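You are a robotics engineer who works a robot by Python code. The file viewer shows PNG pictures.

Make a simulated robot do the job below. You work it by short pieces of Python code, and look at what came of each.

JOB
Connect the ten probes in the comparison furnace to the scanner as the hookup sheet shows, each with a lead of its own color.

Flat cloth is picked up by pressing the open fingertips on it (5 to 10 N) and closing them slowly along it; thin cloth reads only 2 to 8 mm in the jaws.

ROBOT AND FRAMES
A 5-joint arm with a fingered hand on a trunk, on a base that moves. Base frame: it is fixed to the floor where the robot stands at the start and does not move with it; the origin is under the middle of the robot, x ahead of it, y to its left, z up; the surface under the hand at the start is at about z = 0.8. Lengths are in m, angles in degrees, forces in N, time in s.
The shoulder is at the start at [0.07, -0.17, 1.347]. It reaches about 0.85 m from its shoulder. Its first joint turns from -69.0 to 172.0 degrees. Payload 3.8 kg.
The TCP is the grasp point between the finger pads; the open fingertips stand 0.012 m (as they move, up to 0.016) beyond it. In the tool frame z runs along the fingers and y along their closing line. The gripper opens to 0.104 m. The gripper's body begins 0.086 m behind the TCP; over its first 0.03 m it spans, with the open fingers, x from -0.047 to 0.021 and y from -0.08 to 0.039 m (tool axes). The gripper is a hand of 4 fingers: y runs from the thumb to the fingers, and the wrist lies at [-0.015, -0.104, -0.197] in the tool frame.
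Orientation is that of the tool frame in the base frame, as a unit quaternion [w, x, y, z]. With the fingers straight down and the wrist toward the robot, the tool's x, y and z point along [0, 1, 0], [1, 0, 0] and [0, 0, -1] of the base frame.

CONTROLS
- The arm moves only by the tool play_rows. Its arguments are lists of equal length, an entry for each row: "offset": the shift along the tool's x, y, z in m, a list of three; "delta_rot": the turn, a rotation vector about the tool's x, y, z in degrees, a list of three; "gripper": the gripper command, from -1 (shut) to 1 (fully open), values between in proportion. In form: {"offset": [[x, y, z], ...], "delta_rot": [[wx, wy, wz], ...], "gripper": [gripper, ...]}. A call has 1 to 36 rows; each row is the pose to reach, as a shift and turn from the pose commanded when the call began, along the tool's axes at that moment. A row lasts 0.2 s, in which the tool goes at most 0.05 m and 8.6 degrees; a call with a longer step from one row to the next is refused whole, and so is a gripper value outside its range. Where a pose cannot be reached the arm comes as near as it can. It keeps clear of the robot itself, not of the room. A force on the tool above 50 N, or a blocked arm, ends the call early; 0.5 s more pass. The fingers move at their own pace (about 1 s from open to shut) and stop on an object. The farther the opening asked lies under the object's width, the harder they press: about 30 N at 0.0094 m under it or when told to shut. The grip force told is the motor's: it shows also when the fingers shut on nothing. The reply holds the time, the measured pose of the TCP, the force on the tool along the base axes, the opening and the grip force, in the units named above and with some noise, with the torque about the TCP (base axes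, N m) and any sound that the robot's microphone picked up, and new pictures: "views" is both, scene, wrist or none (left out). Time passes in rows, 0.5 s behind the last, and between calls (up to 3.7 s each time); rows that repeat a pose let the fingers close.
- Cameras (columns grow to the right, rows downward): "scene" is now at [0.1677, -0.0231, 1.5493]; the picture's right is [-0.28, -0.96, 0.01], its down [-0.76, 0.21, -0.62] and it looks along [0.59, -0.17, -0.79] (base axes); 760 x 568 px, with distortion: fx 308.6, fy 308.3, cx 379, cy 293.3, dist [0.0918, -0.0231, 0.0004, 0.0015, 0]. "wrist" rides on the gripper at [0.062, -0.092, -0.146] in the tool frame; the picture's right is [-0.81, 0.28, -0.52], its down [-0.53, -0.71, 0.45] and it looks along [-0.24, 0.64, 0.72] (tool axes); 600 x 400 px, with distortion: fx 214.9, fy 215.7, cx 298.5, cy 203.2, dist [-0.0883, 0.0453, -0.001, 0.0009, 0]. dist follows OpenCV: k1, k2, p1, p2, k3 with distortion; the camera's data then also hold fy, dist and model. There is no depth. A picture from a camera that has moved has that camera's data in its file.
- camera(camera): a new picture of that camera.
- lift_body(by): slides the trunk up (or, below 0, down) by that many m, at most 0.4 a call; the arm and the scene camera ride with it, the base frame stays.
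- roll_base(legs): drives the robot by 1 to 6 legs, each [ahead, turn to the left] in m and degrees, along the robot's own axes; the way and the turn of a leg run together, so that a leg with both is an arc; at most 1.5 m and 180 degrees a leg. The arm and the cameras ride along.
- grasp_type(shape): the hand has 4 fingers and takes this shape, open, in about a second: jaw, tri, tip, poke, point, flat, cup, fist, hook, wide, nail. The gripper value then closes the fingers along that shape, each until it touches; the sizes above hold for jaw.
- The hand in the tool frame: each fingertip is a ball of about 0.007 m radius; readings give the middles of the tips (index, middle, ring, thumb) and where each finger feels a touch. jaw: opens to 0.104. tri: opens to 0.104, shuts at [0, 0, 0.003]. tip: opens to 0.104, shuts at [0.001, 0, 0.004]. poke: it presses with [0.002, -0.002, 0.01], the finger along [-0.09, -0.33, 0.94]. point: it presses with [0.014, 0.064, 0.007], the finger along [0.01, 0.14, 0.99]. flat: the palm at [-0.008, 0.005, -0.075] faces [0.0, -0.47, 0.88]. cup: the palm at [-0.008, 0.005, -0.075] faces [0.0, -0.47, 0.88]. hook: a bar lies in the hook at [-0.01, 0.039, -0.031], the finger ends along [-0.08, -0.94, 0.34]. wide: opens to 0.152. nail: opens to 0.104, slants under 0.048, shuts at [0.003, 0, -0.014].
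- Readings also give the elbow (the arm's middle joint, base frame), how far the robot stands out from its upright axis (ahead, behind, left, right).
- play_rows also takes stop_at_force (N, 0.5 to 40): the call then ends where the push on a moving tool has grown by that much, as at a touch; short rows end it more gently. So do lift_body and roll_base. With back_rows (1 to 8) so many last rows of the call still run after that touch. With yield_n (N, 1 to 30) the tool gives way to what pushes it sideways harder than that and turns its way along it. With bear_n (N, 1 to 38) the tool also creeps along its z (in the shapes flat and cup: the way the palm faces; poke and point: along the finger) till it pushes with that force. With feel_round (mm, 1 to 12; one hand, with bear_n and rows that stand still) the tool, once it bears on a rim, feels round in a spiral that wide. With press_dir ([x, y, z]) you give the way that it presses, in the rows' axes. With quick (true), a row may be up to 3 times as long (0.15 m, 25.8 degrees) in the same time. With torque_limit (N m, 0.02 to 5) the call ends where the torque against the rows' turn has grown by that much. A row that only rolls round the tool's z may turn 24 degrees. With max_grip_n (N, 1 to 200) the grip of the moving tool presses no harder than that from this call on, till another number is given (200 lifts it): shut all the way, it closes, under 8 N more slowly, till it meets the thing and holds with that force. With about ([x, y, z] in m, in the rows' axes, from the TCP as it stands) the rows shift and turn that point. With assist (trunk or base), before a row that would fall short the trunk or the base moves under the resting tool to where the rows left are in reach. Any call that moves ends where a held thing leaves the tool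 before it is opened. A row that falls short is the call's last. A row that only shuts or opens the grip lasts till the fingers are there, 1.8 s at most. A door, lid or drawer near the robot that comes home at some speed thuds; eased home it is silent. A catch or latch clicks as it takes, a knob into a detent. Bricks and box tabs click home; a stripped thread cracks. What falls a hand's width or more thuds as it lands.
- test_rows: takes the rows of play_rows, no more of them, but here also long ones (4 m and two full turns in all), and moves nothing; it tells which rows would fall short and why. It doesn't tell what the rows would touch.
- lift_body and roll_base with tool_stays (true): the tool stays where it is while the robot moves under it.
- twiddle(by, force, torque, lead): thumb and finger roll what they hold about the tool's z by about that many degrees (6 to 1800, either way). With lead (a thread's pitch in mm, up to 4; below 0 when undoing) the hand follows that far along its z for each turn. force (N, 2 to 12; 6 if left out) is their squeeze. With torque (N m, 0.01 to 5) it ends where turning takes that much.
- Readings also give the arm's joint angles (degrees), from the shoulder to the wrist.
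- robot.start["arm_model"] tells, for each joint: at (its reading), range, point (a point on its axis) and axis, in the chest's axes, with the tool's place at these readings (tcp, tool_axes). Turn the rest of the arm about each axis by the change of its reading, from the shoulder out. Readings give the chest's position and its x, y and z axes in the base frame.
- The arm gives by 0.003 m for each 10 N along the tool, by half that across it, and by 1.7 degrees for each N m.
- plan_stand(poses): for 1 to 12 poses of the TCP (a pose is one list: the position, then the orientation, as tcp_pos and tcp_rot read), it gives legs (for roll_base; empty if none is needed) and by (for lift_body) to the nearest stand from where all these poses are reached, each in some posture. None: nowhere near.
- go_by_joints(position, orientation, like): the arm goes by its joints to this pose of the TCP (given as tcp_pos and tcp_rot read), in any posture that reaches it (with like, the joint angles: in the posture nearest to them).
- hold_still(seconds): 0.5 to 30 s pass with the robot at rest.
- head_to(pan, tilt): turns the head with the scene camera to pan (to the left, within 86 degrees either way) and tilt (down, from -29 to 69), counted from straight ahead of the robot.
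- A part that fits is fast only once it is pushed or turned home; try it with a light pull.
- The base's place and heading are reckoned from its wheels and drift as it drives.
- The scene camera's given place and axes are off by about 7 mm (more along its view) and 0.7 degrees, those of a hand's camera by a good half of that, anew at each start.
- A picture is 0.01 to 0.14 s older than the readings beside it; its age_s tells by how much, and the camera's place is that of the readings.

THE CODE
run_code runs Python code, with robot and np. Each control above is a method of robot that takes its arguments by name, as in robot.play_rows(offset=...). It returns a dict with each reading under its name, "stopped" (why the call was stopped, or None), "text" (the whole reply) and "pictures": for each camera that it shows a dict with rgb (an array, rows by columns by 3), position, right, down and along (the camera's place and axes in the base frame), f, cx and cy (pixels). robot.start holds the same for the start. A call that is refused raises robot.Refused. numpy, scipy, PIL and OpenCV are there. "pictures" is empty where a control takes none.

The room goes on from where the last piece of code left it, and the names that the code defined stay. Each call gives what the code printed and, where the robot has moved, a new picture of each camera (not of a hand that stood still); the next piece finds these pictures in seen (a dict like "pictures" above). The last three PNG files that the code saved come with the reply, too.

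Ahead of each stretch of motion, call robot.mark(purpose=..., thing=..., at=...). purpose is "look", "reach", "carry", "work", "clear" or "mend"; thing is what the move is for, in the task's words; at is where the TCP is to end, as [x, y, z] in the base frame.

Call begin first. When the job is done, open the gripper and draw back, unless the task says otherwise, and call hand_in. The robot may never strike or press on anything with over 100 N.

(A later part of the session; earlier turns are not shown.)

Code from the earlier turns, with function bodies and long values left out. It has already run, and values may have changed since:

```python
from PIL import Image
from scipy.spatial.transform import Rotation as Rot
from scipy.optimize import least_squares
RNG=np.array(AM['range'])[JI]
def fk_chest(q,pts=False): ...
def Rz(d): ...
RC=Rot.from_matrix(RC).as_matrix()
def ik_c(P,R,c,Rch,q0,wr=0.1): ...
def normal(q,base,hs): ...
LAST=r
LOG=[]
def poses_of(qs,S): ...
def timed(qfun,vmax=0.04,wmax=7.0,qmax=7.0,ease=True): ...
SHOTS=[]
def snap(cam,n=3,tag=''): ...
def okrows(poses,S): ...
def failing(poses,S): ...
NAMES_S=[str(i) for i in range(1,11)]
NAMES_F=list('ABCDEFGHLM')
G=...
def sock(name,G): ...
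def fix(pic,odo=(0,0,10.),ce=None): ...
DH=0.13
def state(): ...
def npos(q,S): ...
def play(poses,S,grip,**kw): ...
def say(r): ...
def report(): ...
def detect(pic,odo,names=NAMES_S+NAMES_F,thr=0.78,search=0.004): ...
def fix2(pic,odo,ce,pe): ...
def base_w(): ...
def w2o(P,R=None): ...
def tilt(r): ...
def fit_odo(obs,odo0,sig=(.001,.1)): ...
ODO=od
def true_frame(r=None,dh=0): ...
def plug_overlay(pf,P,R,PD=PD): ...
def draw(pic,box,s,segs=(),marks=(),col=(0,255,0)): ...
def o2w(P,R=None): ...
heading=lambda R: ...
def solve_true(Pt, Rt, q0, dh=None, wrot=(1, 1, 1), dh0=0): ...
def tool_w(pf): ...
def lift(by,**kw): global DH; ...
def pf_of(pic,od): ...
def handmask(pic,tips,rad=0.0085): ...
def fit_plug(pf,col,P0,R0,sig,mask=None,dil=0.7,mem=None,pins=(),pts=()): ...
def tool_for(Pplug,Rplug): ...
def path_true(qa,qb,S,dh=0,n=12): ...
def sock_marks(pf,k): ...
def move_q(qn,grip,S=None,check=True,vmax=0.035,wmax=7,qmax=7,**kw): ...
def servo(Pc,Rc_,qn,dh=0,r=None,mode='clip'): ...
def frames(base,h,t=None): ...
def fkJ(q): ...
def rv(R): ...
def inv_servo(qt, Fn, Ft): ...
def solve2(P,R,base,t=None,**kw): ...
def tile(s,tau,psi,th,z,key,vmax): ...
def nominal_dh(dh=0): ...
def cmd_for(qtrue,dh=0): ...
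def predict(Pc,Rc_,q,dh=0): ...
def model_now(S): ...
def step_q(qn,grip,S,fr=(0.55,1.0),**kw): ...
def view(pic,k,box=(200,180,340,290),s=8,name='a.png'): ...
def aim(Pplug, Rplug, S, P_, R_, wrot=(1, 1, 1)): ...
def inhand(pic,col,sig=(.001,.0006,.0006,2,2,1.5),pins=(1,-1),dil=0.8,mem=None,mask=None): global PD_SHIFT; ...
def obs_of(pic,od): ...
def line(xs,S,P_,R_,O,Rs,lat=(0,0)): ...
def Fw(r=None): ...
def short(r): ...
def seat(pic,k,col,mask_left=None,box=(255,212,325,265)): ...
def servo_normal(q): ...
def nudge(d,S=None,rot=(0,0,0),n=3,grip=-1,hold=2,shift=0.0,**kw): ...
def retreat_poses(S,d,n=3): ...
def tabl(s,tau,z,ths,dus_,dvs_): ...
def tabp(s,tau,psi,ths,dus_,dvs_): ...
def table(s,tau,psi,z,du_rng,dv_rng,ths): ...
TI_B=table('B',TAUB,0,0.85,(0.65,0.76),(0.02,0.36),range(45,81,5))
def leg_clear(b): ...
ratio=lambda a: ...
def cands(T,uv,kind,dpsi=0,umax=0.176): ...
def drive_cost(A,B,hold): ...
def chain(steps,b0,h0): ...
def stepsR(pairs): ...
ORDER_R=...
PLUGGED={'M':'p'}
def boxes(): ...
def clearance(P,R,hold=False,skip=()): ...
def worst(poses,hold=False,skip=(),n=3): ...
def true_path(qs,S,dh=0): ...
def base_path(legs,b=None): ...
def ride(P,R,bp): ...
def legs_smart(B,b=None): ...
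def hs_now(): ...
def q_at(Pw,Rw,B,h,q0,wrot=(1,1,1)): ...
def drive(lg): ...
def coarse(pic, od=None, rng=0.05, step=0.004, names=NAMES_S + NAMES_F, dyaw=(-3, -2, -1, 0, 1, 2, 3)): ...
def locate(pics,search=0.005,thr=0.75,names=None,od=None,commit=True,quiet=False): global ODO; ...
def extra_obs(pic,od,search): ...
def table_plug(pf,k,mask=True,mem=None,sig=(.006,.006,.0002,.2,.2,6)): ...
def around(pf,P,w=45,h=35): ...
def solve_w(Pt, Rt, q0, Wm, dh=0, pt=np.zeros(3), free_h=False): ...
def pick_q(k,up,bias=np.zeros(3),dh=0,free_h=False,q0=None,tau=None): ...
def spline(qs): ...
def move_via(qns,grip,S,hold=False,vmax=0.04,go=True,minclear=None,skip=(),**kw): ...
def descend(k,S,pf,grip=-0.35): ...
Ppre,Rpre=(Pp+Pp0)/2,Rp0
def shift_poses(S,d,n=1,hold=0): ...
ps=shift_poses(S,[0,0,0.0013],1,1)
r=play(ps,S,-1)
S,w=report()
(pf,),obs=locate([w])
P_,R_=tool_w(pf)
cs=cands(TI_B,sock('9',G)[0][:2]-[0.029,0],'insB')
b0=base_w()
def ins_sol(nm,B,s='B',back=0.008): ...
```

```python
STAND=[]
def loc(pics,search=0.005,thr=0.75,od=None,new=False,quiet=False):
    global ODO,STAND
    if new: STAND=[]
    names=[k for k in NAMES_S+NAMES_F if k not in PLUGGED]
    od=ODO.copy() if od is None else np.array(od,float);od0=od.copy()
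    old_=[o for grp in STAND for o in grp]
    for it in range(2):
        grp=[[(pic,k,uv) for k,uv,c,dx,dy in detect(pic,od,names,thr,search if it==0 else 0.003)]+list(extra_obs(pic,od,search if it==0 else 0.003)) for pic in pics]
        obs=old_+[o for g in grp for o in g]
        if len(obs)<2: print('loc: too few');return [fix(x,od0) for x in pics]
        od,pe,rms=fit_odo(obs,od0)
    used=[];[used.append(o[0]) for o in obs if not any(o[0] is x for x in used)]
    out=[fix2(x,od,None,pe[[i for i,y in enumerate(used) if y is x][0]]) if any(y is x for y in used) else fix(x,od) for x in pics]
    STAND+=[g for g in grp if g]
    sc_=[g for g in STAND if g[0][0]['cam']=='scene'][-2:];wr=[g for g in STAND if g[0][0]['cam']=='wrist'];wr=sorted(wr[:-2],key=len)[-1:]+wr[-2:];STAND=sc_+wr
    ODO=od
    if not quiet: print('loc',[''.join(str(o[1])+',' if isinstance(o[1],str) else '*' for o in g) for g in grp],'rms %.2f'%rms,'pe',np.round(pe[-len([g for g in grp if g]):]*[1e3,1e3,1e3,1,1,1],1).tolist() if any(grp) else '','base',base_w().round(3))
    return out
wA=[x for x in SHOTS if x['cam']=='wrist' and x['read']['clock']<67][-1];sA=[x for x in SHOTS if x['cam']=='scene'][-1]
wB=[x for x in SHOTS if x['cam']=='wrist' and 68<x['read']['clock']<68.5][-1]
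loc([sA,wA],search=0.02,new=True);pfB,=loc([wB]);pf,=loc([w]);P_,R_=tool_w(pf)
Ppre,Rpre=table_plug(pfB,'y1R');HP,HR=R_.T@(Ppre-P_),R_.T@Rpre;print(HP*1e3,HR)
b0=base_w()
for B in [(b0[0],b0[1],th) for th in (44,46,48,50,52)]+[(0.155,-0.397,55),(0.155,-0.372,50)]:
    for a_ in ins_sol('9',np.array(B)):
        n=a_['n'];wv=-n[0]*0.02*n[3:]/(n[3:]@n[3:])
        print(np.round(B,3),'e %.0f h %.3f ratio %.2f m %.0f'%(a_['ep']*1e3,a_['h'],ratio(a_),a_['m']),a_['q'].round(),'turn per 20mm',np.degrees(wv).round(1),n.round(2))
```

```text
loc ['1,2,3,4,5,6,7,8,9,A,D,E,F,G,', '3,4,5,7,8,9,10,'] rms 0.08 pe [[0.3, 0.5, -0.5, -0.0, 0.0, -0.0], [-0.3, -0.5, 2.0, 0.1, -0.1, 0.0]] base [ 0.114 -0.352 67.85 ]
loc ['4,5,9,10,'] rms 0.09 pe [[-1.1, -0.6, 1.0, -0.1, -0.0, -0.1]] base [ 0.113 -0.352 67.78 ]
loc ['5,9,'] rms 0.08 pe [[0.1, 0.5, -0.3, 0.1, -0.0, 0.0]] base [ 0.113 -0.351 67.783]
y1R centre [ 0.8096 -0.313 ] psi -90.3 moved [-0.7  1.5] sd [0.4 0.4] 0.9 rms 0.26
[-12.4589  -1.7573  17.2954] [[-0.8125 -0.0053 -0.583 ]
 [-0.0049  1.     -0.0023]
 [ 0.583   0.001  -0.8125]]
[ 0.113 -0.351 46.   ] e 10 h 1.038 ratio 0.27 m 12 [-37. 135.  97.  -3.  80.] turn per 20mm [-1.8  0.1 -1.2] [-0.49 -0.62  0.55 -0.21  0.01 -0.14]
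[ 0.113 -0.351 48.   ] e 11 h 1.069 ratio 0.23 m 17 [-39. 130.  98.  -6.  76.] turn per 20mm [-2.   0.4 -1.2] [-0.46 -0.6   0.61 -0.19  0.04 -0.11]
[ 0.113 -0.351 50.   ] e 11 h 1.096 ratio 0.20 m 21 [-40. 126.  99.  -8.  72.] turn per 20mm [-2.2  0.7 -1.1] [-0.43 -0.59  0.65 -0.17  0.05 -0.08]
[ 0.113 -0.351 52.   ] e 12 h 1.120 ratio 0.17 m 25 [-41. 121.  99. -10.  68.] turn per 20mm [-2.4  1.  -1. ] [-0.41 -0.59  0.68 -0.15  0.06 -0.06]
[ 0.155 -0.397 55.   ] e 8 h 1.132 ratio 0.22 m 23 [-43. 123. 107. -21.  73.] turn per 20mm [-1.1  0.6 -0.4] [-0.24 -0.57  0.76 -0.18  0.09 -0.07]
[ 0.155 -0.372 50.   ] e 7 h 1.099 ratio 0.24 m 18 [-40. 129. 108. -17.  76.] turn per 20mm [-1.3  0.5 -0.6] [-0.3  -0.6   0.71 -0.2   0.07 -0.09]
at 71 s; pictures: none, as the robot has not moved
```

```python
np.set_printoptions(linewidth=200,suppress=True,precision=4)
def q_up(S,d):
    Pm,Rm,qm=model_now(S);q,_,_,e=solve_true(Pm+np.array(d),Rm,qm,dh=0);return cmd_for(q)[0]
def carry_plan(nm,B,S,back=0.045,s='B'):
    a_=min(ins_sol(nm,np.array(B)),key=lambda a:abs(a['q'][1]-(125 if s=='B' else 50)));O,Rs=sock(nm,G)
    Pt,Rt=tool_for(O-Rs[:,0]*back,Rs);qn,qt,ep,er=q_at(Pt,Rt,B,a_['h'],a_['q'])
    print('stand',np.round(B,3),'h %.3f'%a_['h'],'qn',qn.round(),'e %.0f'%(ep*1e3),'turn err',er.round(1));return qn,a_['h']
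def trace(qns,S):
    qs=timed(spline([S['q']]+list(qns)),0.04,7.5,8.0);tp,es=true_path(qs,S)
    for q,(P,R),e in zip(qs,tp,es):
        Rp_=R@HR;print(q.round(),(P+R@HP).round(3),'psi %.0f pitch %.0f roll %.0f'%(heading(Rp_),np.degrees(np.arcsin(Rp_[2,0])),np.degrees(np.arcsin(Rp_[2,1]))),'e %.0f ratio %.2f'%(e*1e3,ratio(dict(n=normal(q,(0,0,0),1.3)[0]))))
B9=np.array([b0[0],b0[1],48.]);qI,hI=carry_plan('9',B9,S)
qU=q_up(S,[-0.008,0.008,0.03]);trace([qU,qI],S);move_via([qU,qI],-1,S,hold=True,go=False)
```

```text
stand [ 0.113 -0.351 48.   ] h 1.069 qn [-34. 118. 103.  -7.  66.] e 3 turn err [-3.6 -1.7  1.2]
[ -1.  49.  83. -93.  51.] [ 0.802 -0.328  0.82 ] psi -90 pitch 1 roll -0 e 21 ratio 0.42
[ -2.  51.  88. -96.  51.] [ 0.808 -0.316  0.854] psi -88 pitch 0 roll 3 e 20 ratio 0.40
[ -3.  55.  91. -94.  51.] [ 0.83  -0.306  0.885] psi -84 pitch -0 roll 7 e 19 ratio 0.38
[ -5.  59.  94. -90.  52.] [ 0.853 -0.297  0.916] psi -79 pitch 0 roll 12 e 18 ratio 0.37
[ -7.  64.  96. -86.  53.] [ 0.875 -0.284  0.948] psi -74 pitch 1 roll 16 e 16 ratio 0.35
[ -9.  69.  97. -81.  54.] [ 0.894 -0.267  0.977] psi -68 pitch 3 roll 20 e 14 ratio 0.34
[-11.  73.  98. -76.  55.] [ 0.907 -0.246  1.003] psi -61 pitch 4 roll 22 e 11 ratio 0.33
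[-13.  78.  99. -71.  56.] [ 0.915 -0.221  1.026] psi -54 pitch 6 roll 24 e 9 ratio 0.32
[-15.  82. 100. -65.  57.] [ 0.919 -0.194  1.045] psi -47 pitch 8 roll 25 e 6 ratio 0.33
[-17.  86. 101. -59.  57.] [ 0.917 -0.167  1.059] psi -40 pitch 10 roll 25 e 4 ratio 0.38
[-19.  90. 101. -54.  58.] [ 0.907 -0.135  1.06 ] psi -34 pitch 7 roll 26 e 9 ratio 0.17
[-21.  94. 102. -48.  59.] [ 0.899 -0.107  1.075] psi -25 pitch 12 roll 22 e 4 ratio 0.19
[-23.  98. 102. -42.  60.] [ 0.886 -0.082  1.081] psi -18 pitch 12 roll 20 e 3 ratio 0.19
[-25. 101. 102. -36.  61.] [ 0.869 -0.059  1.081] psi -11 pitch 12 roll 18 e 3 ratio 0.18
[-27. 105. 103. -30.  62.] [ 0.85  -0.038  1.078] psi -4 pitch 11 roll 15 e 2 ratio 0.17
[-29. 108. 103. -25.  63.] [ 0.828 -0.02   1.073] psi 3 pitch 10 roll 12 e 2 ratio 0.15
[-31. 112. 103. -19.  64.] [ 0.805 -0.006  1.065] psi 9 pitch 8 roll 9 e 1 ratio 0.14
[-32. 115. 103. -13.  65.] [0.78  0.005 1.056] psi 15 pitch 5 roll 6 e 1 ratio 0.13
[-34. 117. 103.  -9.  65.] [0.762 0.011 1.049] psi 19 pitch 3 roll 4 e 2 ratio 0.12
[-34. 118. 103.  -7.  66.] [0.754 0.012 1.046] psi 21 pitch 2 roll 4 e 2 ratio 0.12
path rows 20 offset [21, 20, 19, 18, 16, 14, 11, 9, 6, 4, 9, 4, 3, 3, 2, 2, 1, 1, 2, 2] min ratio 0.12 clear [('scanner', -11, 1, 4), ('table', 14, 19, 0), ('sheet', 63, 15, 0)] 
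NOT RUN
at 71 s; pictures: scene, wrist
```

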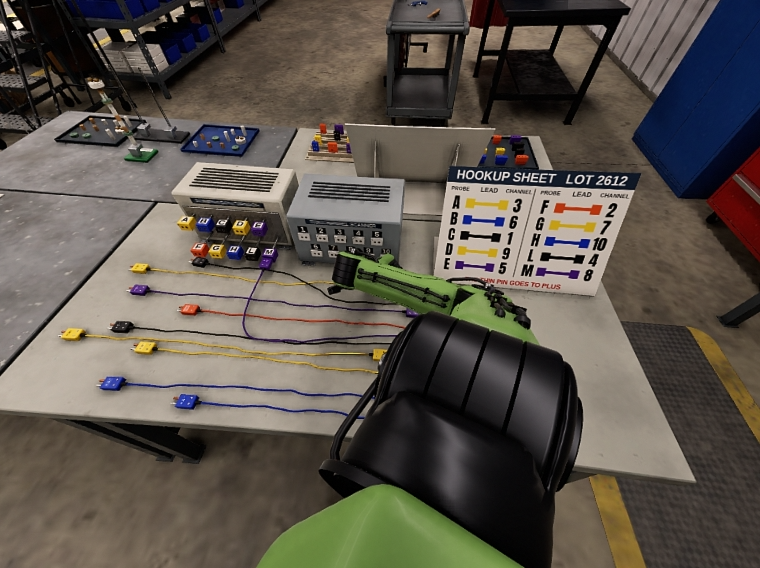

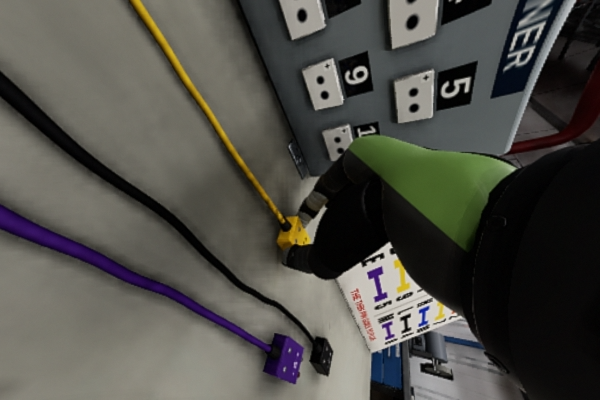

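```python
def true_of(qn,S):
    P,R=poses_of([qn],S)[0];Pt,Rt,qt=predict(P,R,qn);return (*o2w(Pt,Rt),qt)
def vias(qa,qb,S,n=4,bulge=(0,0,0),wq=(1,1,1,1,1),sig=0.0006):
    # commanded joints along a straight line of the TCP, as near as can be to the straight line of the joints
    Pa,_,ta=true_of(qa,S);Pb,_,tb=true_of(qb,S);c,Rch=true_frame();out=[]
    for t in np.linspace(0,1,n+2)[1:-1]:
        Pt=Pa+(Pb-Pa)*t+np.array(bulge)*4*t*(1-t);ql=ta+(tb-ta)*t
        f=lambda q:np.r_[(o2w(c+Rch@fk_chest(q)[0])-Pt)/sig,(q-ql)*np.array(wq),np.clip(RNG[:,0]+9-q,0,None)*8,np.clip(q-RNG[:,1]+9,0,None)*8]
        out.append(cmd_for(least_squares(f,ql).x)[0])
    return out
print(o2w(np.zeros(3)))
qU=q_up(S,[-0.008,0.008,0.03]);V=[qU]+vias(qU,qI,S,bulge=(-0.02,0,-0.02))+[qI];trace(V,S);move_via(V,-1,S,hold=True,go=False)
```

```text
[0.0048 0.0135 0.    ]
[ -1.  49.  83. -93.  51.] [ 0.802 -0.332  0.82 ] psi -91 pitch 1 roll -0 e 21 ratio 0.42
[ -2.  50.  89. -95.  51.] [ 0.802 -0.31   0.848] psi -87 pitch -1 roll 2 e 20 ratio 0.41
[ -5.  51.  95. -92.  52.] [ 0.799 -0.288  0.858] psi -80 pitch -3 roll 4 e 20 ratio 0.41
[-10.  53. 101. -88.  53.] [ 0.791 -0.27   0.862] psi -73 pitch -6 roll 6 e 21 ratio 0.42
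[-15.  55. 105. -83.  55.] [ 0.783 -0.257  0.864] psi -65 pitch -7 roll 7 e 21 ratio 0.44
[-22.  61. 109. -77.  59.] [ 0.783 -0.254  0.873] psi -58 pitch -6 roll 9 e 20 ratio 0.45
[-29.  68. 112. -72.  63.] [ 0.783 -0.246  0.884] psi -51 pitch -5 roll 10 e 17 ratio 0.48
[-34.  75. 114. -67.  67.] [ 0.779 -0.227  0.891] psi -43 pitch -5 roll 10 e 14 ratio 0.56
[-37.  80. 115. -61.  69.] [ 0.771 -0.193  0.896] psi -37 pitch -8 roll 12 e 12 ratio 0.54
[-36.  83. 115. -55.  68.] [ 0.774 -0.161  0.916] psi -30 pitch -8 roll 15 e 17 ratio 0.27
[-35.  86. 115. -49.  66.] [ 0.765 -0.148  0.92 ] psi -21 pitch -5 roll 12 e 10 ratio 0.18
[-34.  89. 115. -43.  64.] [ 0.762 -0.119  0.942] psi -13 pitch -5 roll 13 e 12 ratio 0.14
[-34.  93. 114. -36.  64.] [ 0.758 -0.09   0.961] psi -6 pitch -4 roll 13 e 11 ratio 0.11
[-33.  99. 112. -29.  64.] [ 0.757 -0.062  0.982] psi 1 pitch -2 roll 12 e 9 ratio 0.09
[-33. 104. 110. -22.  64.] [ 0.754 -0.038  1.001] psi 8 pitch -1 roll 10 e 8 ratio 0.09
[-34. 111. 107. -15.  64.] [ 0.754 -0.013  1.023] psi 15 pitch 1 roll 7 e 5 ratio 0.09
[-34. 116. 104. -10.  65.] [0.755 0.005 1.039] psi 19 pitch 1 roll 5 e 3 ratio 0.11
[-34. 118. 103.  -7.  66.] [0.754 0.012 1.046] psi 21 pitch 2 roll 4 e 2 ratio 0.12
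path rows 18 offset [21, 20, 20, 21, 21, 20, 17, 14, 12, 17, 10, 12, 11, 9, 8, 5, 3, 2] min ratio 0.09 clear [('table', 13, 19, 0), ('scanner', 29, 2, 0), ('sheet', 60, 15, 0)] 
NOT RUN
at 71 s; pictures: scene, wrist
```

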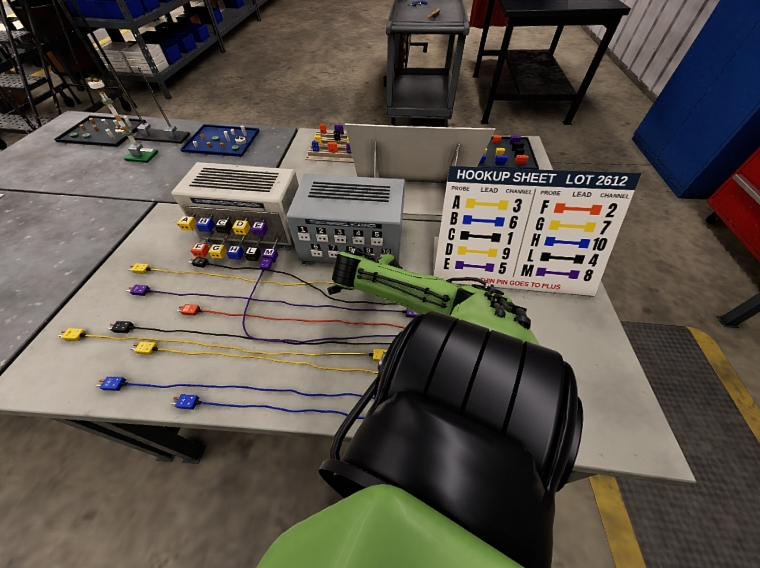

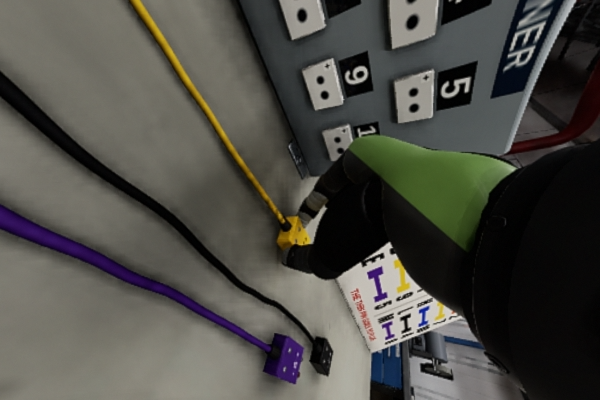

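```python
O,Rs=sock('9',G)
robot.mark(purpose='carry',thing='yellow lead (probe D) to scanner channel 9',at=w2o(tool_for(O,Rs)[0]).tolist())
r=move_via(V,-1,S,hold=True);say(r)
S,w=report()
def look_inhand(w,col,sig=(.002,.0006,.001,2,5,3),s=10,**kw):
    P,R,ct=inhand(w,col,sig=sig,pins=(),**kw)
    box=(255,195,335,275);Image.fromarray(np.hstack([draw(w,box,s,plug_overlay(ct,P,R)),draw(w,box,s)])).save('a.png');return P,R
HP1,HR1=look_inhand(w,'y');print(HP1*1e3,HR1,'pinch in plug',HR1.T@(np.array([0,0,0.004])-HP1)*1e3)
```

```text
path rows 18 offset [21, 20, 20, 21, 21, 20, 17, 14, 12, 17, 10, 12, 11, 9, 8, 5, 3, 2] min ratio 0.09 clear [('table', 13, 19, 0), ('scanner', 29, 2, 0), ('sheet', 60, 15, 0)] 
t 74.1 F [ 0.5 -0.9 -1.2] now [ 0.5 -0.9 -1.2] T [0.0, 0.0, -0.04] tilt [ 2.26 -0.01] w 0.0195 13.2 [-33.5  99.5 119.9 -39.4  64.4] ["out of reach, approached as far as the arm can: row 14 (row 14: the arm can't take that pose from this posture; short by 0.012 m and 2.0 degrees)"]
clock: 74.1 | tcp_pos: [0.6992, -0.2437, 0.9801] | wrist_force: [0.3, -1.0, -1.2] | ft_torque: [0.0, 0.0, -0.04] | grip_width: 0.0195 | finger_force: 13.2 | fingertips: [[0.0, 0.0169, 0.0041], [-0.0098, -0.0017, -0.0593], [-0.0245, -0.0035, -0.0652], [-0.0002, -0.0173, 0.0042]] | touch: [[0.0002, 0.0133, 0.0036], -, -, [0.0003, -0.0117, 0.0033]] | joint angles: [-33.5, 99.5, 0.0, 119.9, 0.0, -39.4, 64.4] | out of reach, approached as far as the arm can: row 14 (row 14: the arm can't take that pose from this posture; short by 0.012 m and 2.0 degrees) | joints allow a turn about the tool's z of: [0.0, 0.0] | robot x, y, heading: [0.0259, -0.3798, 54.9] | chest position: [0.0691, -0.4092, 1.2731] | stops so far: 7
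cmd [ 0.6971 -0.2377  0.9781] q [-33.5  96.7 112.6 -31.5  63.6] res [ 0.7  2.7 -2. ] | cmd-true mm [-3.2  4.8 -2.1] deg [-0.23 -0.05 -0.45] dq [-0.   2.8  7.3 -7.9  0.8] n [-0.21 -0.79  0.58]
inhand change mm [0.8 0.3 3. ] deg [ 6.9  2.8 -3.1] rms 0.31 pin tips moved [ 0.5 -0.9  1.1]
[-13.9692  -1.9048  16.0418] [[-0.7802 -0.1215 -0.6136]
 [-0.0564  0.9906 -0.1244]
 [ 0.623  -0.0625 -0.7797]] pinch in plug [-18.5081   0.9413   0.5803]
at 75 s; pictures: scene, wrist, a.png
```

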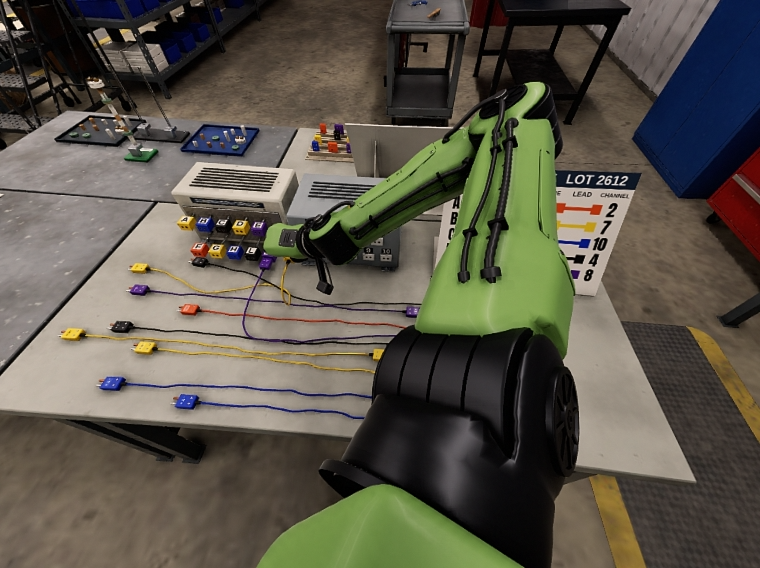

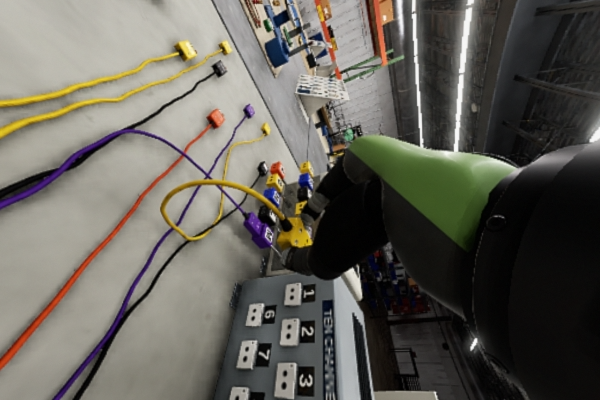

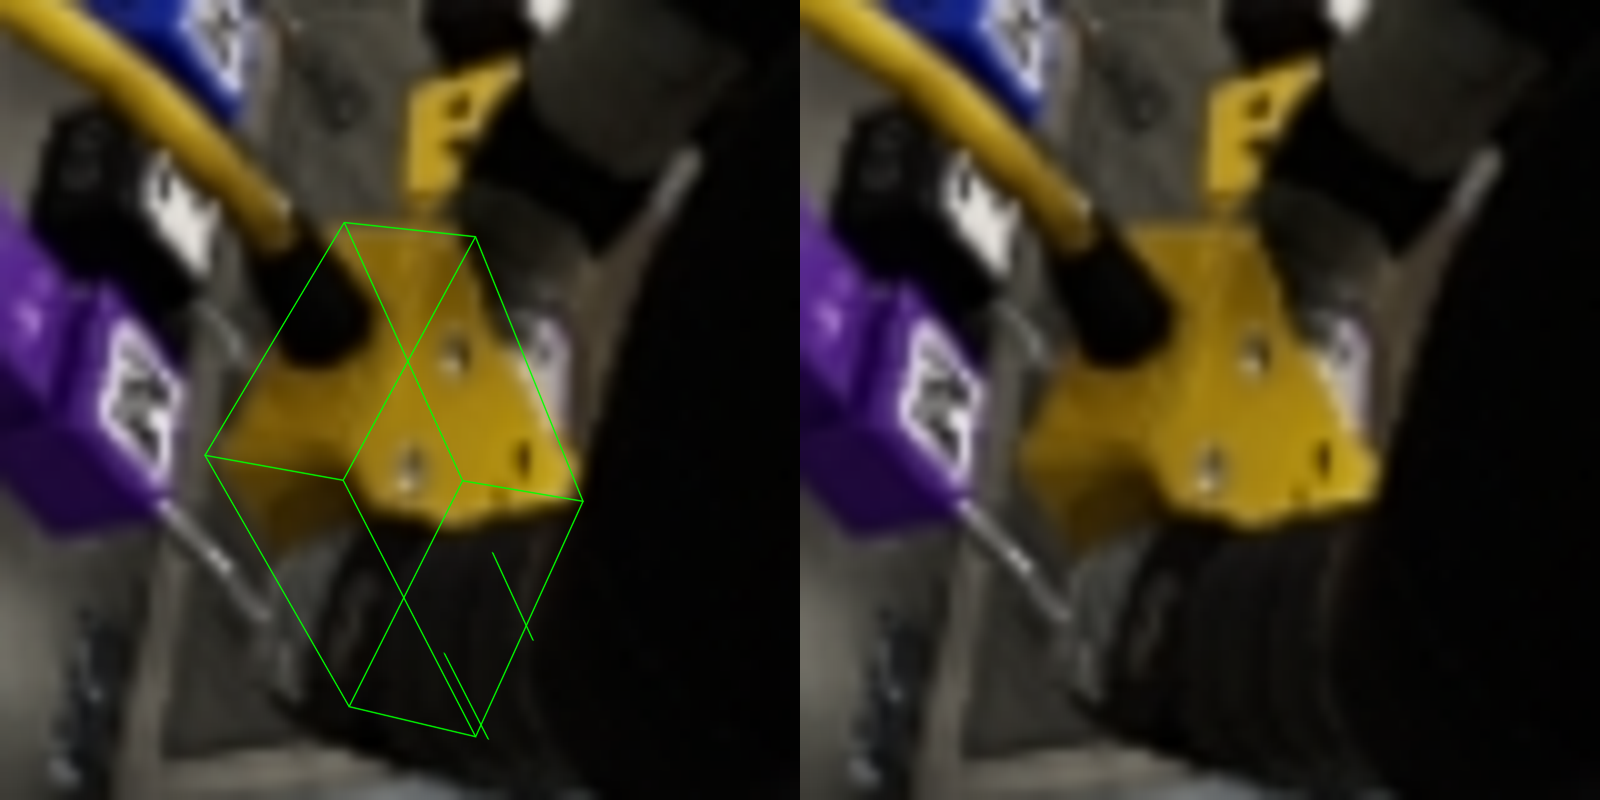

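```python
Sold=dict(S);
# rebuild the sent rows
Lg=LOG[-2];print([ (L['clock'],L['chest position']) for L in LOG[-6:]])
qs=timed(spline([np.array([-1.5,48.3,80.8,-89.4,51.1])]+V),0.04,7.5,8.0);ps=poses_of(qs,S)
for i in (11,12,13,14):
    print(i+1,qs[i].round(1),((ps[i][0]-S['P'])*1e3).round(1),np.degrees(rv(ps[i][1]@S['R'].T)).round(2))
for i in range(len(ps)-1):
    Pm_=(ps[i][0]+ps[i+1][0])/2;Rm_=Rot.from_rotvec(rv(ps[i+1][1]@ps[i][1].T)/2).as_matrix()@ps[i][1]
    q,res=ik_c(Pm_,Rm_,S['c'],S['Rch'],qs[i],wr=0.37);print(i+1.5,(np.linalg.norm(res[:3])*1e3).round(2),end=' | ')
print()
for L in LOG: 
    if 'out of reach' in L['text']: print(L['clock'],[l for l in L['text'].split('\n') if 'out of reach' in l],L['joint angles'])
```

```text
[(66.3, [0.0699, -0.4084, 1.2727]), (68.1, [0.0698, -0.4087, 1.2727]), (69.0, [0.068, -0.4091, 1.2734]), (69.7, [0.0682, -0.4093, 1.2733]), (70.6, [0.0677, -0.4096, 1.2735]), (74.1, [0.0691, -0.4092, 1.2731])]
12 [-34.1  88.9 114.8 -42.7  64.1] [ -3.7 -37.6 -33.8] [  1.08   1.52 -12.2 ]
13 [-33.6  93.3 113.7 -36.   63.7] [ -2.1 -12.2 -15.2] [ 0.82  0.77 -4.85]
14 [-33.3  98.5 111.8 -29.1  63.5] [ 2.4 10.4  5.5] [-0.4  -0.55  2.33]
15 [-33.3 104.2 109.6 -22.1  63.6] [ 5.3 31.4 25.9] [-2.39 -1.73  9.36]
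1.5 0.07 | 2.5 0.11 | 3.5 0.16 | 4.5 0.19 | 5.5 0.23 | 6.5 0.23 | 7.5 0.21 | 8.5 0.15 | 9.5 0.06 | 10.5 0.17 | 11.5 0.18 | 12.5 0.15 | 13.5 0.16 | 14.5 0.17 | 15.5 0.2 | 16.5 0.1 | 17.5 0.02 | 
2.6 ["out of reach, approached as far as the arm can: row 6 (row 6: the arm can't take that pose from this posture; short by 0.018 m and 5.0 degrees)"] [-41.6, 110.3, 0.0, 112.0, 0.0, -23.0, 129.0]
6.2 ["out of reach, approached as far as the arm can: row 4 (row 4: the arm can't take that pose from this posture; short by 0.02 m and 1.0 degrees)"] [-38.9, 94.8, 0.0, 93.5, 0.0, -7.2, 121.5]
74.1 ["out of reach, approached as far as the arm can: row 14 (row 14: the arm can't take that pose from this posture; short by 0.012 m and 2.0 degrees)"] [-33.5, 99.5, 0.0, 119.9, 0.0, -39.4, 64.4]
at 75 s; pictures: none, as the robot has not moved
```

```python
def probe(q,S,lo=-0.009,hi=0.009,n=25):
    k=max(1,int(np.ceil(abs(q-S['q']).max()/9)));k=min(k,10)
    ps=poses_of([S['q']+(q-S['q'])*t for t in np.linspace(0,1,k+1)[1:]],S);nn=npos(q,S);ds=np.linspace(lo,hi,n);ok=[]
    f=failing(ps+[(ps[-1][0]+d*nn,ps[-1][1]) for d in ds],S);ok=[d for i,d in enumerate(ds) if k+1+i not in f]
    return (round(min(ok)*1e3,1),round(max(ok)*1e3,1)) if ok else None,sorted(x for x in f if x<=k),nn.round(2)
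print(S['res'][:3]@npos(S['q'],S)*1e3)
for q in [S['q'],qs[13],qs[14],qs[15],qI,qs[10],qs[5]]: print(q.round(),probe(q,S))
print(LAST['text'])
```

```text
-3.407417666571063
[-33.  97. 113. -32.  64.] ((np.float64(0.0), np.float64(6.0)), [], array([-0.21, -0.79,  0.58]))
[-33.  99. 112. -29.  64.] ((np.float64(0.0), np.float64(5.2)), [1], array([-0.22, -0.78,  0.59]))
[-33. 104. 110. -22.  64.] ((np.float64(-0.8), np.float64(5.2)), [1, 2], array([-0.26, -0.76,  0.59]))
[-34. 111. 107. -15.  64.] ((np.float64(-0.8), np.float64(5.2)), [1], array([-0.31, -0.75,  0.59]))
[-34. 118. 103.  -7.  66.] ((np.float64(-1.5), np.float64(6.0)), [1], array([-0.36, -0.74,  0.56]))
[-35.  86. 115. -49.  66.] ((np.float64(-2.3), np.float64(5.2)), [], array([-0.22, -0.87,  0.45]))
[-22.  61. 109. -77.  59.] ((np.float64(-6.7), np.float64(9.0)), [], array([ 0.26, -0.53,  0.81]))
clock: 74.1
tcp_pos: [0.6992, -0.2437, 0.9801]
tcp_rot: [0.29, 0.146, 0.943, 0.069]
wrist_force: [0.3, -1.0, -1.2]
ft_torque: [0.0, 0.0, -0.04]
grip_width: 0.0195
finger_force: 13.2
shape: tip
fingertips: [[0.0, 0.0169, 0.0041], [-0.0098, -0.0017, -0.0593], [-0.0245, -0.0035, -0.0652], [-0.0002, -0.0173, 0.0042]]
touch: [[0.0002, 0.0133, 0.0036], -, -, [0.0003, -0.0117, 0.0033]]
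joint angles: [-33.5, 99.5, 0.0, 119.9, 0.0, -39.4, 64.4]
elbow: [0.5142, -0.5668, 1.3001]
out of reach, approached as far as the arm can: row 14 (row 14: the arm can't take that pose from this posture; short by 0.012 m and 2.0 degrees)
joints allow a turn about the tool's z of: [0.0, 0.0]
trunk travel left (down, up): [-0.722, 0.218]
robot x, y, heading: [0.0259, -0.3798, 54.9]
stands out: [0.525, 0.272, 0.31, 0.626]
chest position: [0.0691, -0.4092, 1.2731]
chest axes: [[0.5715, 0.8206, 0.0002], [-0.8199, 0.5711, 0.0395], [0.0323, -0.0227, 0.9992]]
head pan, tilt: [-62.0, 50.0]
stops so far: 7
at 75 s; pictures: scene, wrist
```

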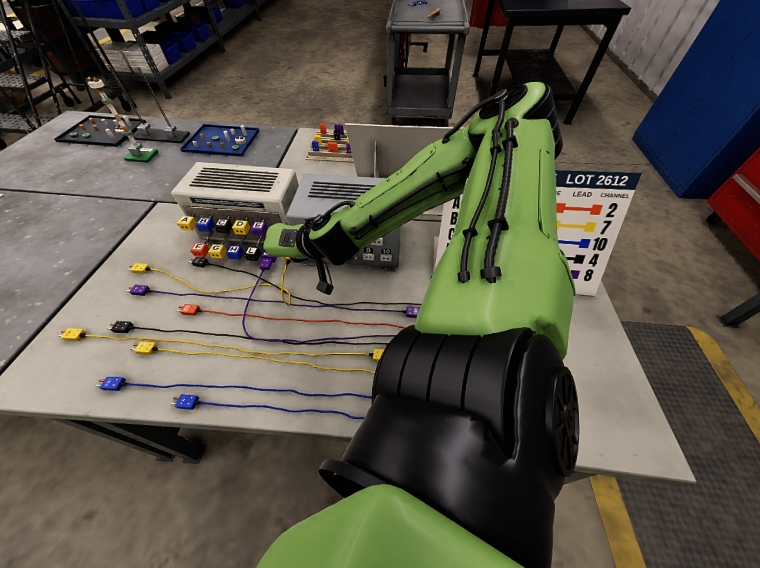

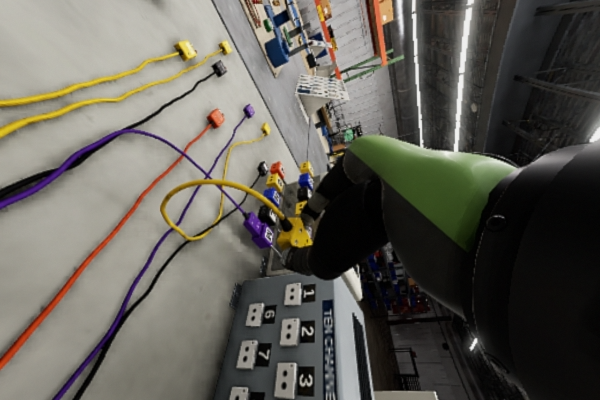

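```python
for L in LOG:
    if 'chest axes' in L:
        X=np.array(L['chest axes'])[0];b=L['robot x, y, heading'];c=np.array(L['chest position']);d=Rz(b[2]).T@(c-[b[0],b[1],0])
        print(L['clock'],b,'yaw-head %.2f'%(np.degrees(np.arctan2(X[1],X[0]))-b[2]),tilt(L).round(2),(d*1e3).round(1),L['trunk travel left (down, up)'])
```

```text
2.6 [-0.0004, 0.0013, 0.1] yaw-head -0.11 [-0.02  1.47] [  34.8   -0.9 1350.7] [-0.8, 0.14]
4.4 [-0.0004, 0.0013, 0.1] yaw-head -0.11 [-0.    1.43] [  38.3   -2.3 1481.6] [-0.93, 0.01]
6.2 [-0.0004, 0.0013, 0.1] yaw-head -0.11 [0.03 1.43] [  37.2   -1.5 1482.7] [-0.93, 0.01]
8.8 [-0.0004, 0.0013, 0.1] yaw-head -0.11 [0.03 1.43] [  38.8   -1.4 1481.3] [-0.93, 0.01]
14.7 [0.1634, 0.2557, 38.0] yaw-head 0.24 [2.24 0.05] [  -0.3  -61.1 1481.2] [-0.93, 0.01]
16.2 [0.1634, 0.2557, 38.0] yaw-head 0.24 [2.25 0.01] [  -0.6  -59.9 1479.8] [-0.93, 0.01]
17.8 [0.1634, 0.2557, 38.0] yaw-head 0.25 [2.24 0.01] [  -0.6  -59.8 1479.8] [-0.93, 0.01]
20.4 [0.1634, 0.2557, 38.0] yaw-head 0.24 [2.25 0.01] [  -2.2  -59.5 1462.1] [-0.911, 0.029]
22.2 [0.1634, 0.2557, 38.0] yaw-head 0.24 [2.24 0.  ] [  -2.3  -59.2 1462.1] [-0.911, 0.029]
23.3 [0.1634, 0.2557, 38.0] yaw-head 0.25 [2.26 0.  ] [  -1.9  -61.6 1488.6] [-0.937, 0.003]
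25.5 [0.1634, 0.2557, 38.0] yaw-head 0.24 [2.24 0.01] [  -1.7  -60.8 1488. ] [-0.937, 0.003]
29.3 [0.1634, 0.2557, 38.0] yaw-head 0.24 [ 2.25 -0.02] [  -2.4  -60.8 1487.7] [-0.937, 0.003]
31.2 [0.1634, 0.2557, 38.0] yaw-head 0.25 [2.23 0.  ] [  -1.7  -55.4 1372.3] [-0.82, 0.12]
32.5 [0.1634, 0.2557, 38.0] yaw-head 0.24 [ 2.24 -0.01] [  -1.9  -55.6 1372.2] [-0.821, 0.119]
33.7 [0.1634, 0.2557, 38.0] yaw-head 0.24 [2.25 0.01] [  -1.7  -55.8 1372.2] [-0.821, 0.119]
36.4 [0.2076, 0.272, 22.9] yaw-head 0.12 [ 2.19 -0.05] [  -1.   -53.1 1371.7] [-0.821, 0.119]
39.0 [0.2076, 0.272, 22.9] yaw-head 0.12 [ 2.23 -0.  ] [   0.6  -53.6 1372.2] [-0.821, 0.119]
41.3 [0.2076, 0.272, 22.9] yaw-head 0.12 [2.21 0.01] [  -0.3  -49.1 1221.3] [-0.668, 0.272]
42.5 [0.2076, 0.272, 22.9] yaw-head 0.12 [2.23 0.02] [  -0.1  -49.4 1221.2] [-0.668, 0.272]
44.4 [0.2077, 0.272, 23.0] yaw-head 0.05 [2.19 0.02] [  -0.2  -48.7 1221.3] [-0.669, 0.271]
46.4 [0.2078, 0.272, 23.0] yaw-head 0.05 [ 2.03 -0.08] [  -3.   -45.  1220.6] [-0.669, 0.271]
47.1 [0.2076, 0.272, 22.9] yaw-head 0.09 [2.23 0.02] [  -0.1  -48.2 1220.5] [-0.669, 0.271]
48.2 [0.2075, 0.2719, 22.9] yaw-head 0.10 [ 2.22 -0.02] [  -0.7  -47.8 1219.9] [-0.669, 0.271]
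49.5 [0.2075, 0.2719, 22.9] yaw-head 0.10 [ 2.17 -0.09] [  -2.2  -48.  1220.2] [-0.669, 0.271]
51.2 [0.2076, 0.272, 22.9] yaw-head 0.13 [ 2.19 -0.06] [  -1.6  -48.3 1220.2] [-0.669, 0.271]
52.1 [0.2078, 0.272, 23.0] yaw-head 0.07 [2.3  0.09] [   1.3  -49.2 1219.8] [-0.669, 0.271]
54.5 [0.2076, 0.272, 22.9] yaw-head 0.13 [2.22 0.02] [   0.1  -49.6 1219.9] [-0.669, 0.271]
55.7 [0.2076, 0.2719, 22.9] yaw-head 0.12 [2.24 0.03] [   0.1  -49.8 1268.2] [-0.72, 0.22]
59.1 [0.2076, 0.2719, 22.9] yaw-head 0.12 [2.23 0.01] [  -0.1  -49.5 1273.8] [-0.72, 0.22]
66.3 [0.0258, -0.3798, 54.9] yaw-head 0.23 [2.24 0.02] [   2.   -52.5 1272.7] [-0.722, 0.218]
68.1 [0.0259, -0.3798, 54.9] yaw-head 0.25 [2.24 0.01] [   1.6  -52.5 1272.7] [-0.722, 0.218]
69.0 [0.0259, -0.3798, 55.0] yaw-head 0.15 [2.2 0. ] [   0.1  -51.3 1273.4] [-0.722, 0.218]
69.7 [0.0259, -0.3798, 54.9] yaw-head 0.25 [2.21 0.  ] [   0.2  -51.6 1273.3] [-0.722, 0.218]
70.6 [0.0259, -0.3798, 54.9] yaw-head 0.23 [ 2.2  -0.02] [  -0.3  -51.3 1273.5] [-0.722, 0.218]
74.1 [0.0259, -0.3798, 54.9] yaw-head 0.25 [ 2.26 -0.01] [   0.8  -52.2 1273.1] [-0.722, 0.218]
at 75 s; pictures: none, as the robot has not moved
```

```python
NYAW=0.0
def nominal():
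    bx,by,hd=LAST['robot x, y, heading'];X=np.array(LAST['chest axes'])[0];yaw=np.degrees(np.arctan2(X[1],X[0]))
    Rb=Rz(hd+NYAW);return np.array([bx,by,0])+Rb@np.array([0.0347,-0.0022,1.3507+DH]),Rb@RC
S=state();print(S['res'][:3]*1e3)
for q in [S['q'],qs[13],qs[14],qs[15],qI,qs[10],np.array([-34,125,99,-3,72.])]: print(q.round(),probe(q,S))
```

```text
[ 0.3524  1.329  -0.9848]
[-33.  97. 113. -31.  64.] ((np.float64(-1.5), np.float64(3.8)), [], array([-0.21, -0.79,  0.58]))
[-33.  99. 112. -29.  64.] ((np.float64(-1.5), np.float64(3.8)), [], array([-0.22, -0.78,  0.59]))
[-33. 104. 110. -22.  64.] ((np.float64(-2.3), np.float64(3.8)), [], array([-0.26, -0.76,  0.59]))
[-34. 111. 107. -15.  64.] ((np.float64(-2.3), np.float64(3.8)), [], array([-0.31, -0.75,  0.59]))
[-34. 118. 103.  -7.  66.] ((np.float64(-2.3), np.float64(3.0)), [], array([-0.36, -0.74,  0.56]))
[-35.  86. 115. -49.  66.] ((np.float64(-3.8), np.float64(3.8)), [], array([-0.22, -0.87,  0.45]))
[-34. 125.  99.  -3.  72.] ((np.float64(-3.0), np.float64(3.8)), [], array([-0.42, -0.74,  0.53]))
at 75 s; pictures: scene, wrist
```

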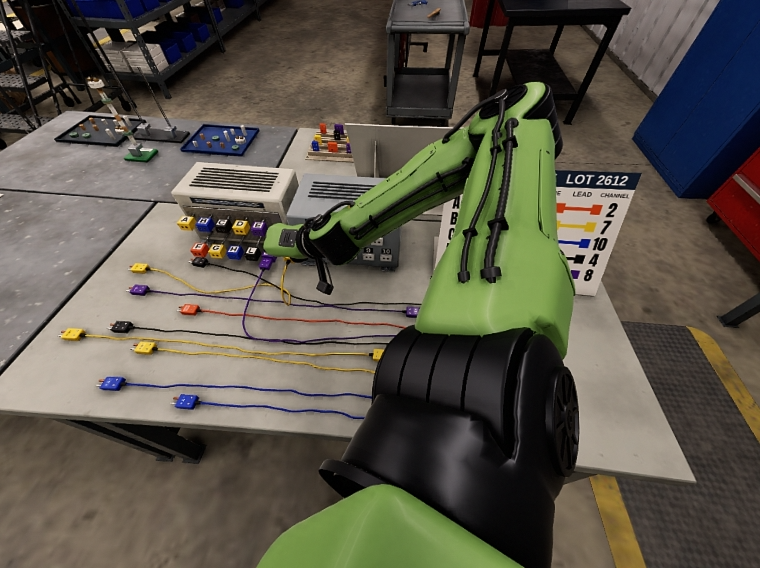

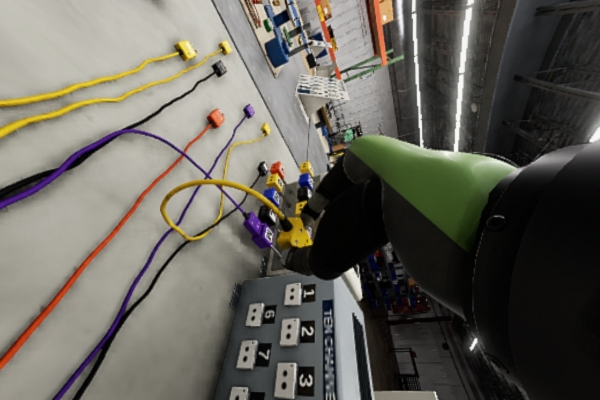

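```python
def centred(qs,S):
    ps=poses_of(qs,S);nn=[npos(q,S) for q in qs]
    for i in range(1,len(nn)):
        if nn[i]@nn[i-1]<0: nn[i]=-nn[i]
    rt=np.array([ratio(dict(n=normal(q,(0,0,0),1.3)[0])) for q in qs])
    if rt.min()>0.3: return ps,okrows(ps,S),''
    sh=lambda d:[(P+d*1e-3*n_,R) for (P,R),n_ in zip(ps,nn)]
    ok=[d for d in np.arange(-4,4.1,1.0) if not okrows(sh(d),S)]
    if not ok: return ps,okrows(ps,S),''
    d=0 if (min(ok)<=-2 and max(ok)>=2) else (min(ok)+max(ok))/2
    return sh(d),None,'band %d..%d'%(min(ok),max(ok))
def move_via(qns,grip,S,hold=False,vmax=0.04,go=True,minclear=None,skip=(),**kw):
    qs=timed(spline([S['q']]+list(qns)),vmax,7.5,8.0);tp,es=true_path(qs,S);wv=worst(tp,hold,skip);ps,f,bd=centred(qs,S)
    rt=[ratio(dict(n=normal(q,(0,0,0),1.3)[0])) for q in qs]
    print('path rows',len(qs),'offset',(es*1e3).round().astype(int).tolist(),'min ratio %.2f'%min(rt),bd,'clear',wv,f or '')
    if f or not go or (minclear is not None and wv[0][1]<minclear): print('NOT RUN');return None
    r=play(ps,S,grip,**kw);short(r);return r
S=state();r=move_via([qI],-1,S,hold=True,max_grip_n=30);say(r)
```

```text
path rows 5 offset [6, 4, 2, 1, 1] min ratio 0.09 band 0..3 clear [('scanner', 111, 16, 1), ('plugM', 162, 15, 0), ('furnace', 164, 16, 2)] 
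t 76.2 F [-1.  -0.3  0.2] now [-1.  -0.3  0.2] T [0.01, 0.02, 0.03] tilt [2.25 0.02] w 0.0179 13.3 [-34.2 123.5 109.2 -14.8  69.3] []
clock: 76.2 | tcp_pos: [0.7171, -0.1692, 1.0492] | wrist_force: [-1.0, -0.1, 0.2] | ft_torque: [0.01, 0.02, 0.03] | grip_width: 0.0179 | finger_force: 13.3 | fingertips: [[0.0007, 0.0175, 0.0041], [-0.0098, -0.0017, -0.0593], [-0.0245, -0.0035, -0.0652], [-0.0016, -0.0166, 0.0027]] | touch: [[0.0, 0.0147, 0.004], -, -, [-0.0004, -0.0118, 0.0025]] | joint angles: [-34.2, 123.5, 0.0, 109.2, 0.0, -14.8, 69.3] | joints allow a turn about the tool's z of: [0.0, 0.0] | robot x, y, heading: [0.0259, -0.3798, 54.9] | chest position: [0.0689, -0.4084, 1.2714] | stops so far: 7
at 76 s; pictures: scene, wrist
```

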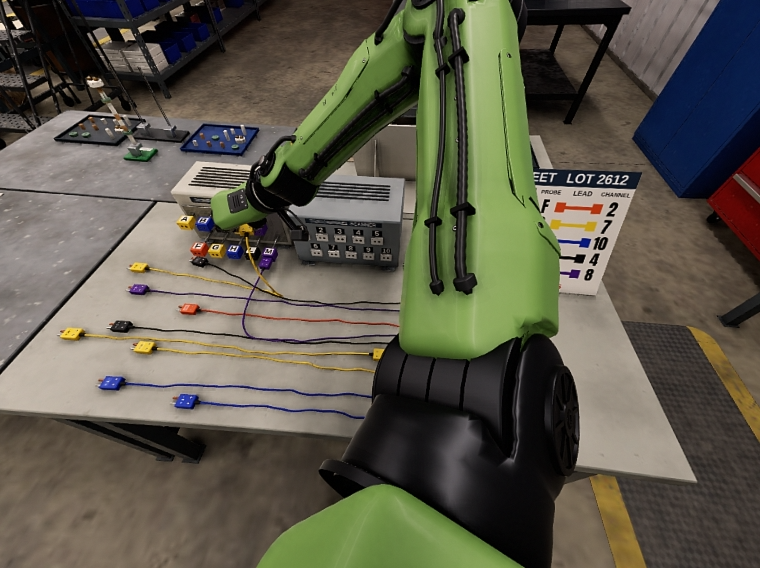

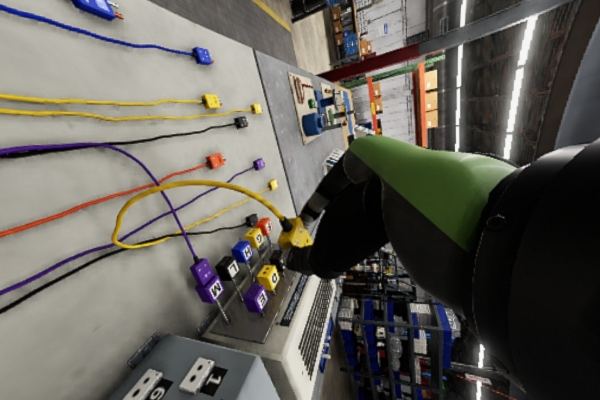

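```python
S=state();Pm,Rm,_=model_now(S);lg=[[0.,float(B9[2]-base_w()[2])]]
print(worst([(Pm+[0,0,-z],Rm) for z in np.linspace(0,0.165,8)],True),worst(ride(Pm+[0,0,-0.165],Rm,base_path(lg)),True),leg_clear(B9))
r=lift(-0.165);short(r)
r=drive(lg)
S,w=report();sc=snap('scene',2)
ps_,pf=loc([sc,w],search=0.012,new=True);P_,R_=tool_w(pf);print(P_,(model_now(S)[0]-P_)*1e3,(P_+R_@HP-O)*1e3,hs_now())
HP1,HR1=look_inhand(w,'y')
```

```text
[('plugM', 47, 15, 7), ('table', 71, 19, 7), ('lower', 84, 16, 7)] [('scanner', 27, 16, 9), ('plugM', 47, 15, 0), ('table', 71, 19, 0)] 0.23544024938651026
t 78.9 F [ 0.2 -0.7 -0.3] now [ 0.2 -0.7 -0.3] T [0.02, -0.02, 0.01] tilt [2.22 0.01] w 0.0192 13.8 [-34.5 123.2 108.1 -13.7  68.8] []
drove [[0.0, -19.796]] None tilt [2.22 0.03] F [-0.2  0.7  0.1]
cmd [ 0.743  -0.4159  0.8845] q [-34.1 117.4 102.5  -6.9  64.9] res [ 1.1  1.1 -1. ] | cmd-true mm [-4.1 -0.7  1. ] deg [ 0.09 -0.22  0.1 ] dq [-0.5  5.8  5.6 -6.8  4. ] n [-0.6  -0.57  0.56]
loc ['1,2,3,6,7,D,E,G,H,', '5,6,7,10,'] rms 0.07 pe [[-0.4, -0.7, -0.2, -0.0, 0.0, -0.0], [0.5, 0.7, 0.7, 0.2, -0.1, -0.0]] base [ 0.115 -0.35  47.478]
[ 0.8284 -0.2305  0.8849] [-3.3171 -0.0629 -2.3204] [-35.2031  -9.7832  32.7185] 1.10061317778328
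inhand change mm [1.  0.3 4.7] deg [ 5.6  2.6 -3. ] rms 0.39 pin tips moved [ 0.6 -1.1  3. ]
at 81 s; pictures: scene, wrist, a.png
```

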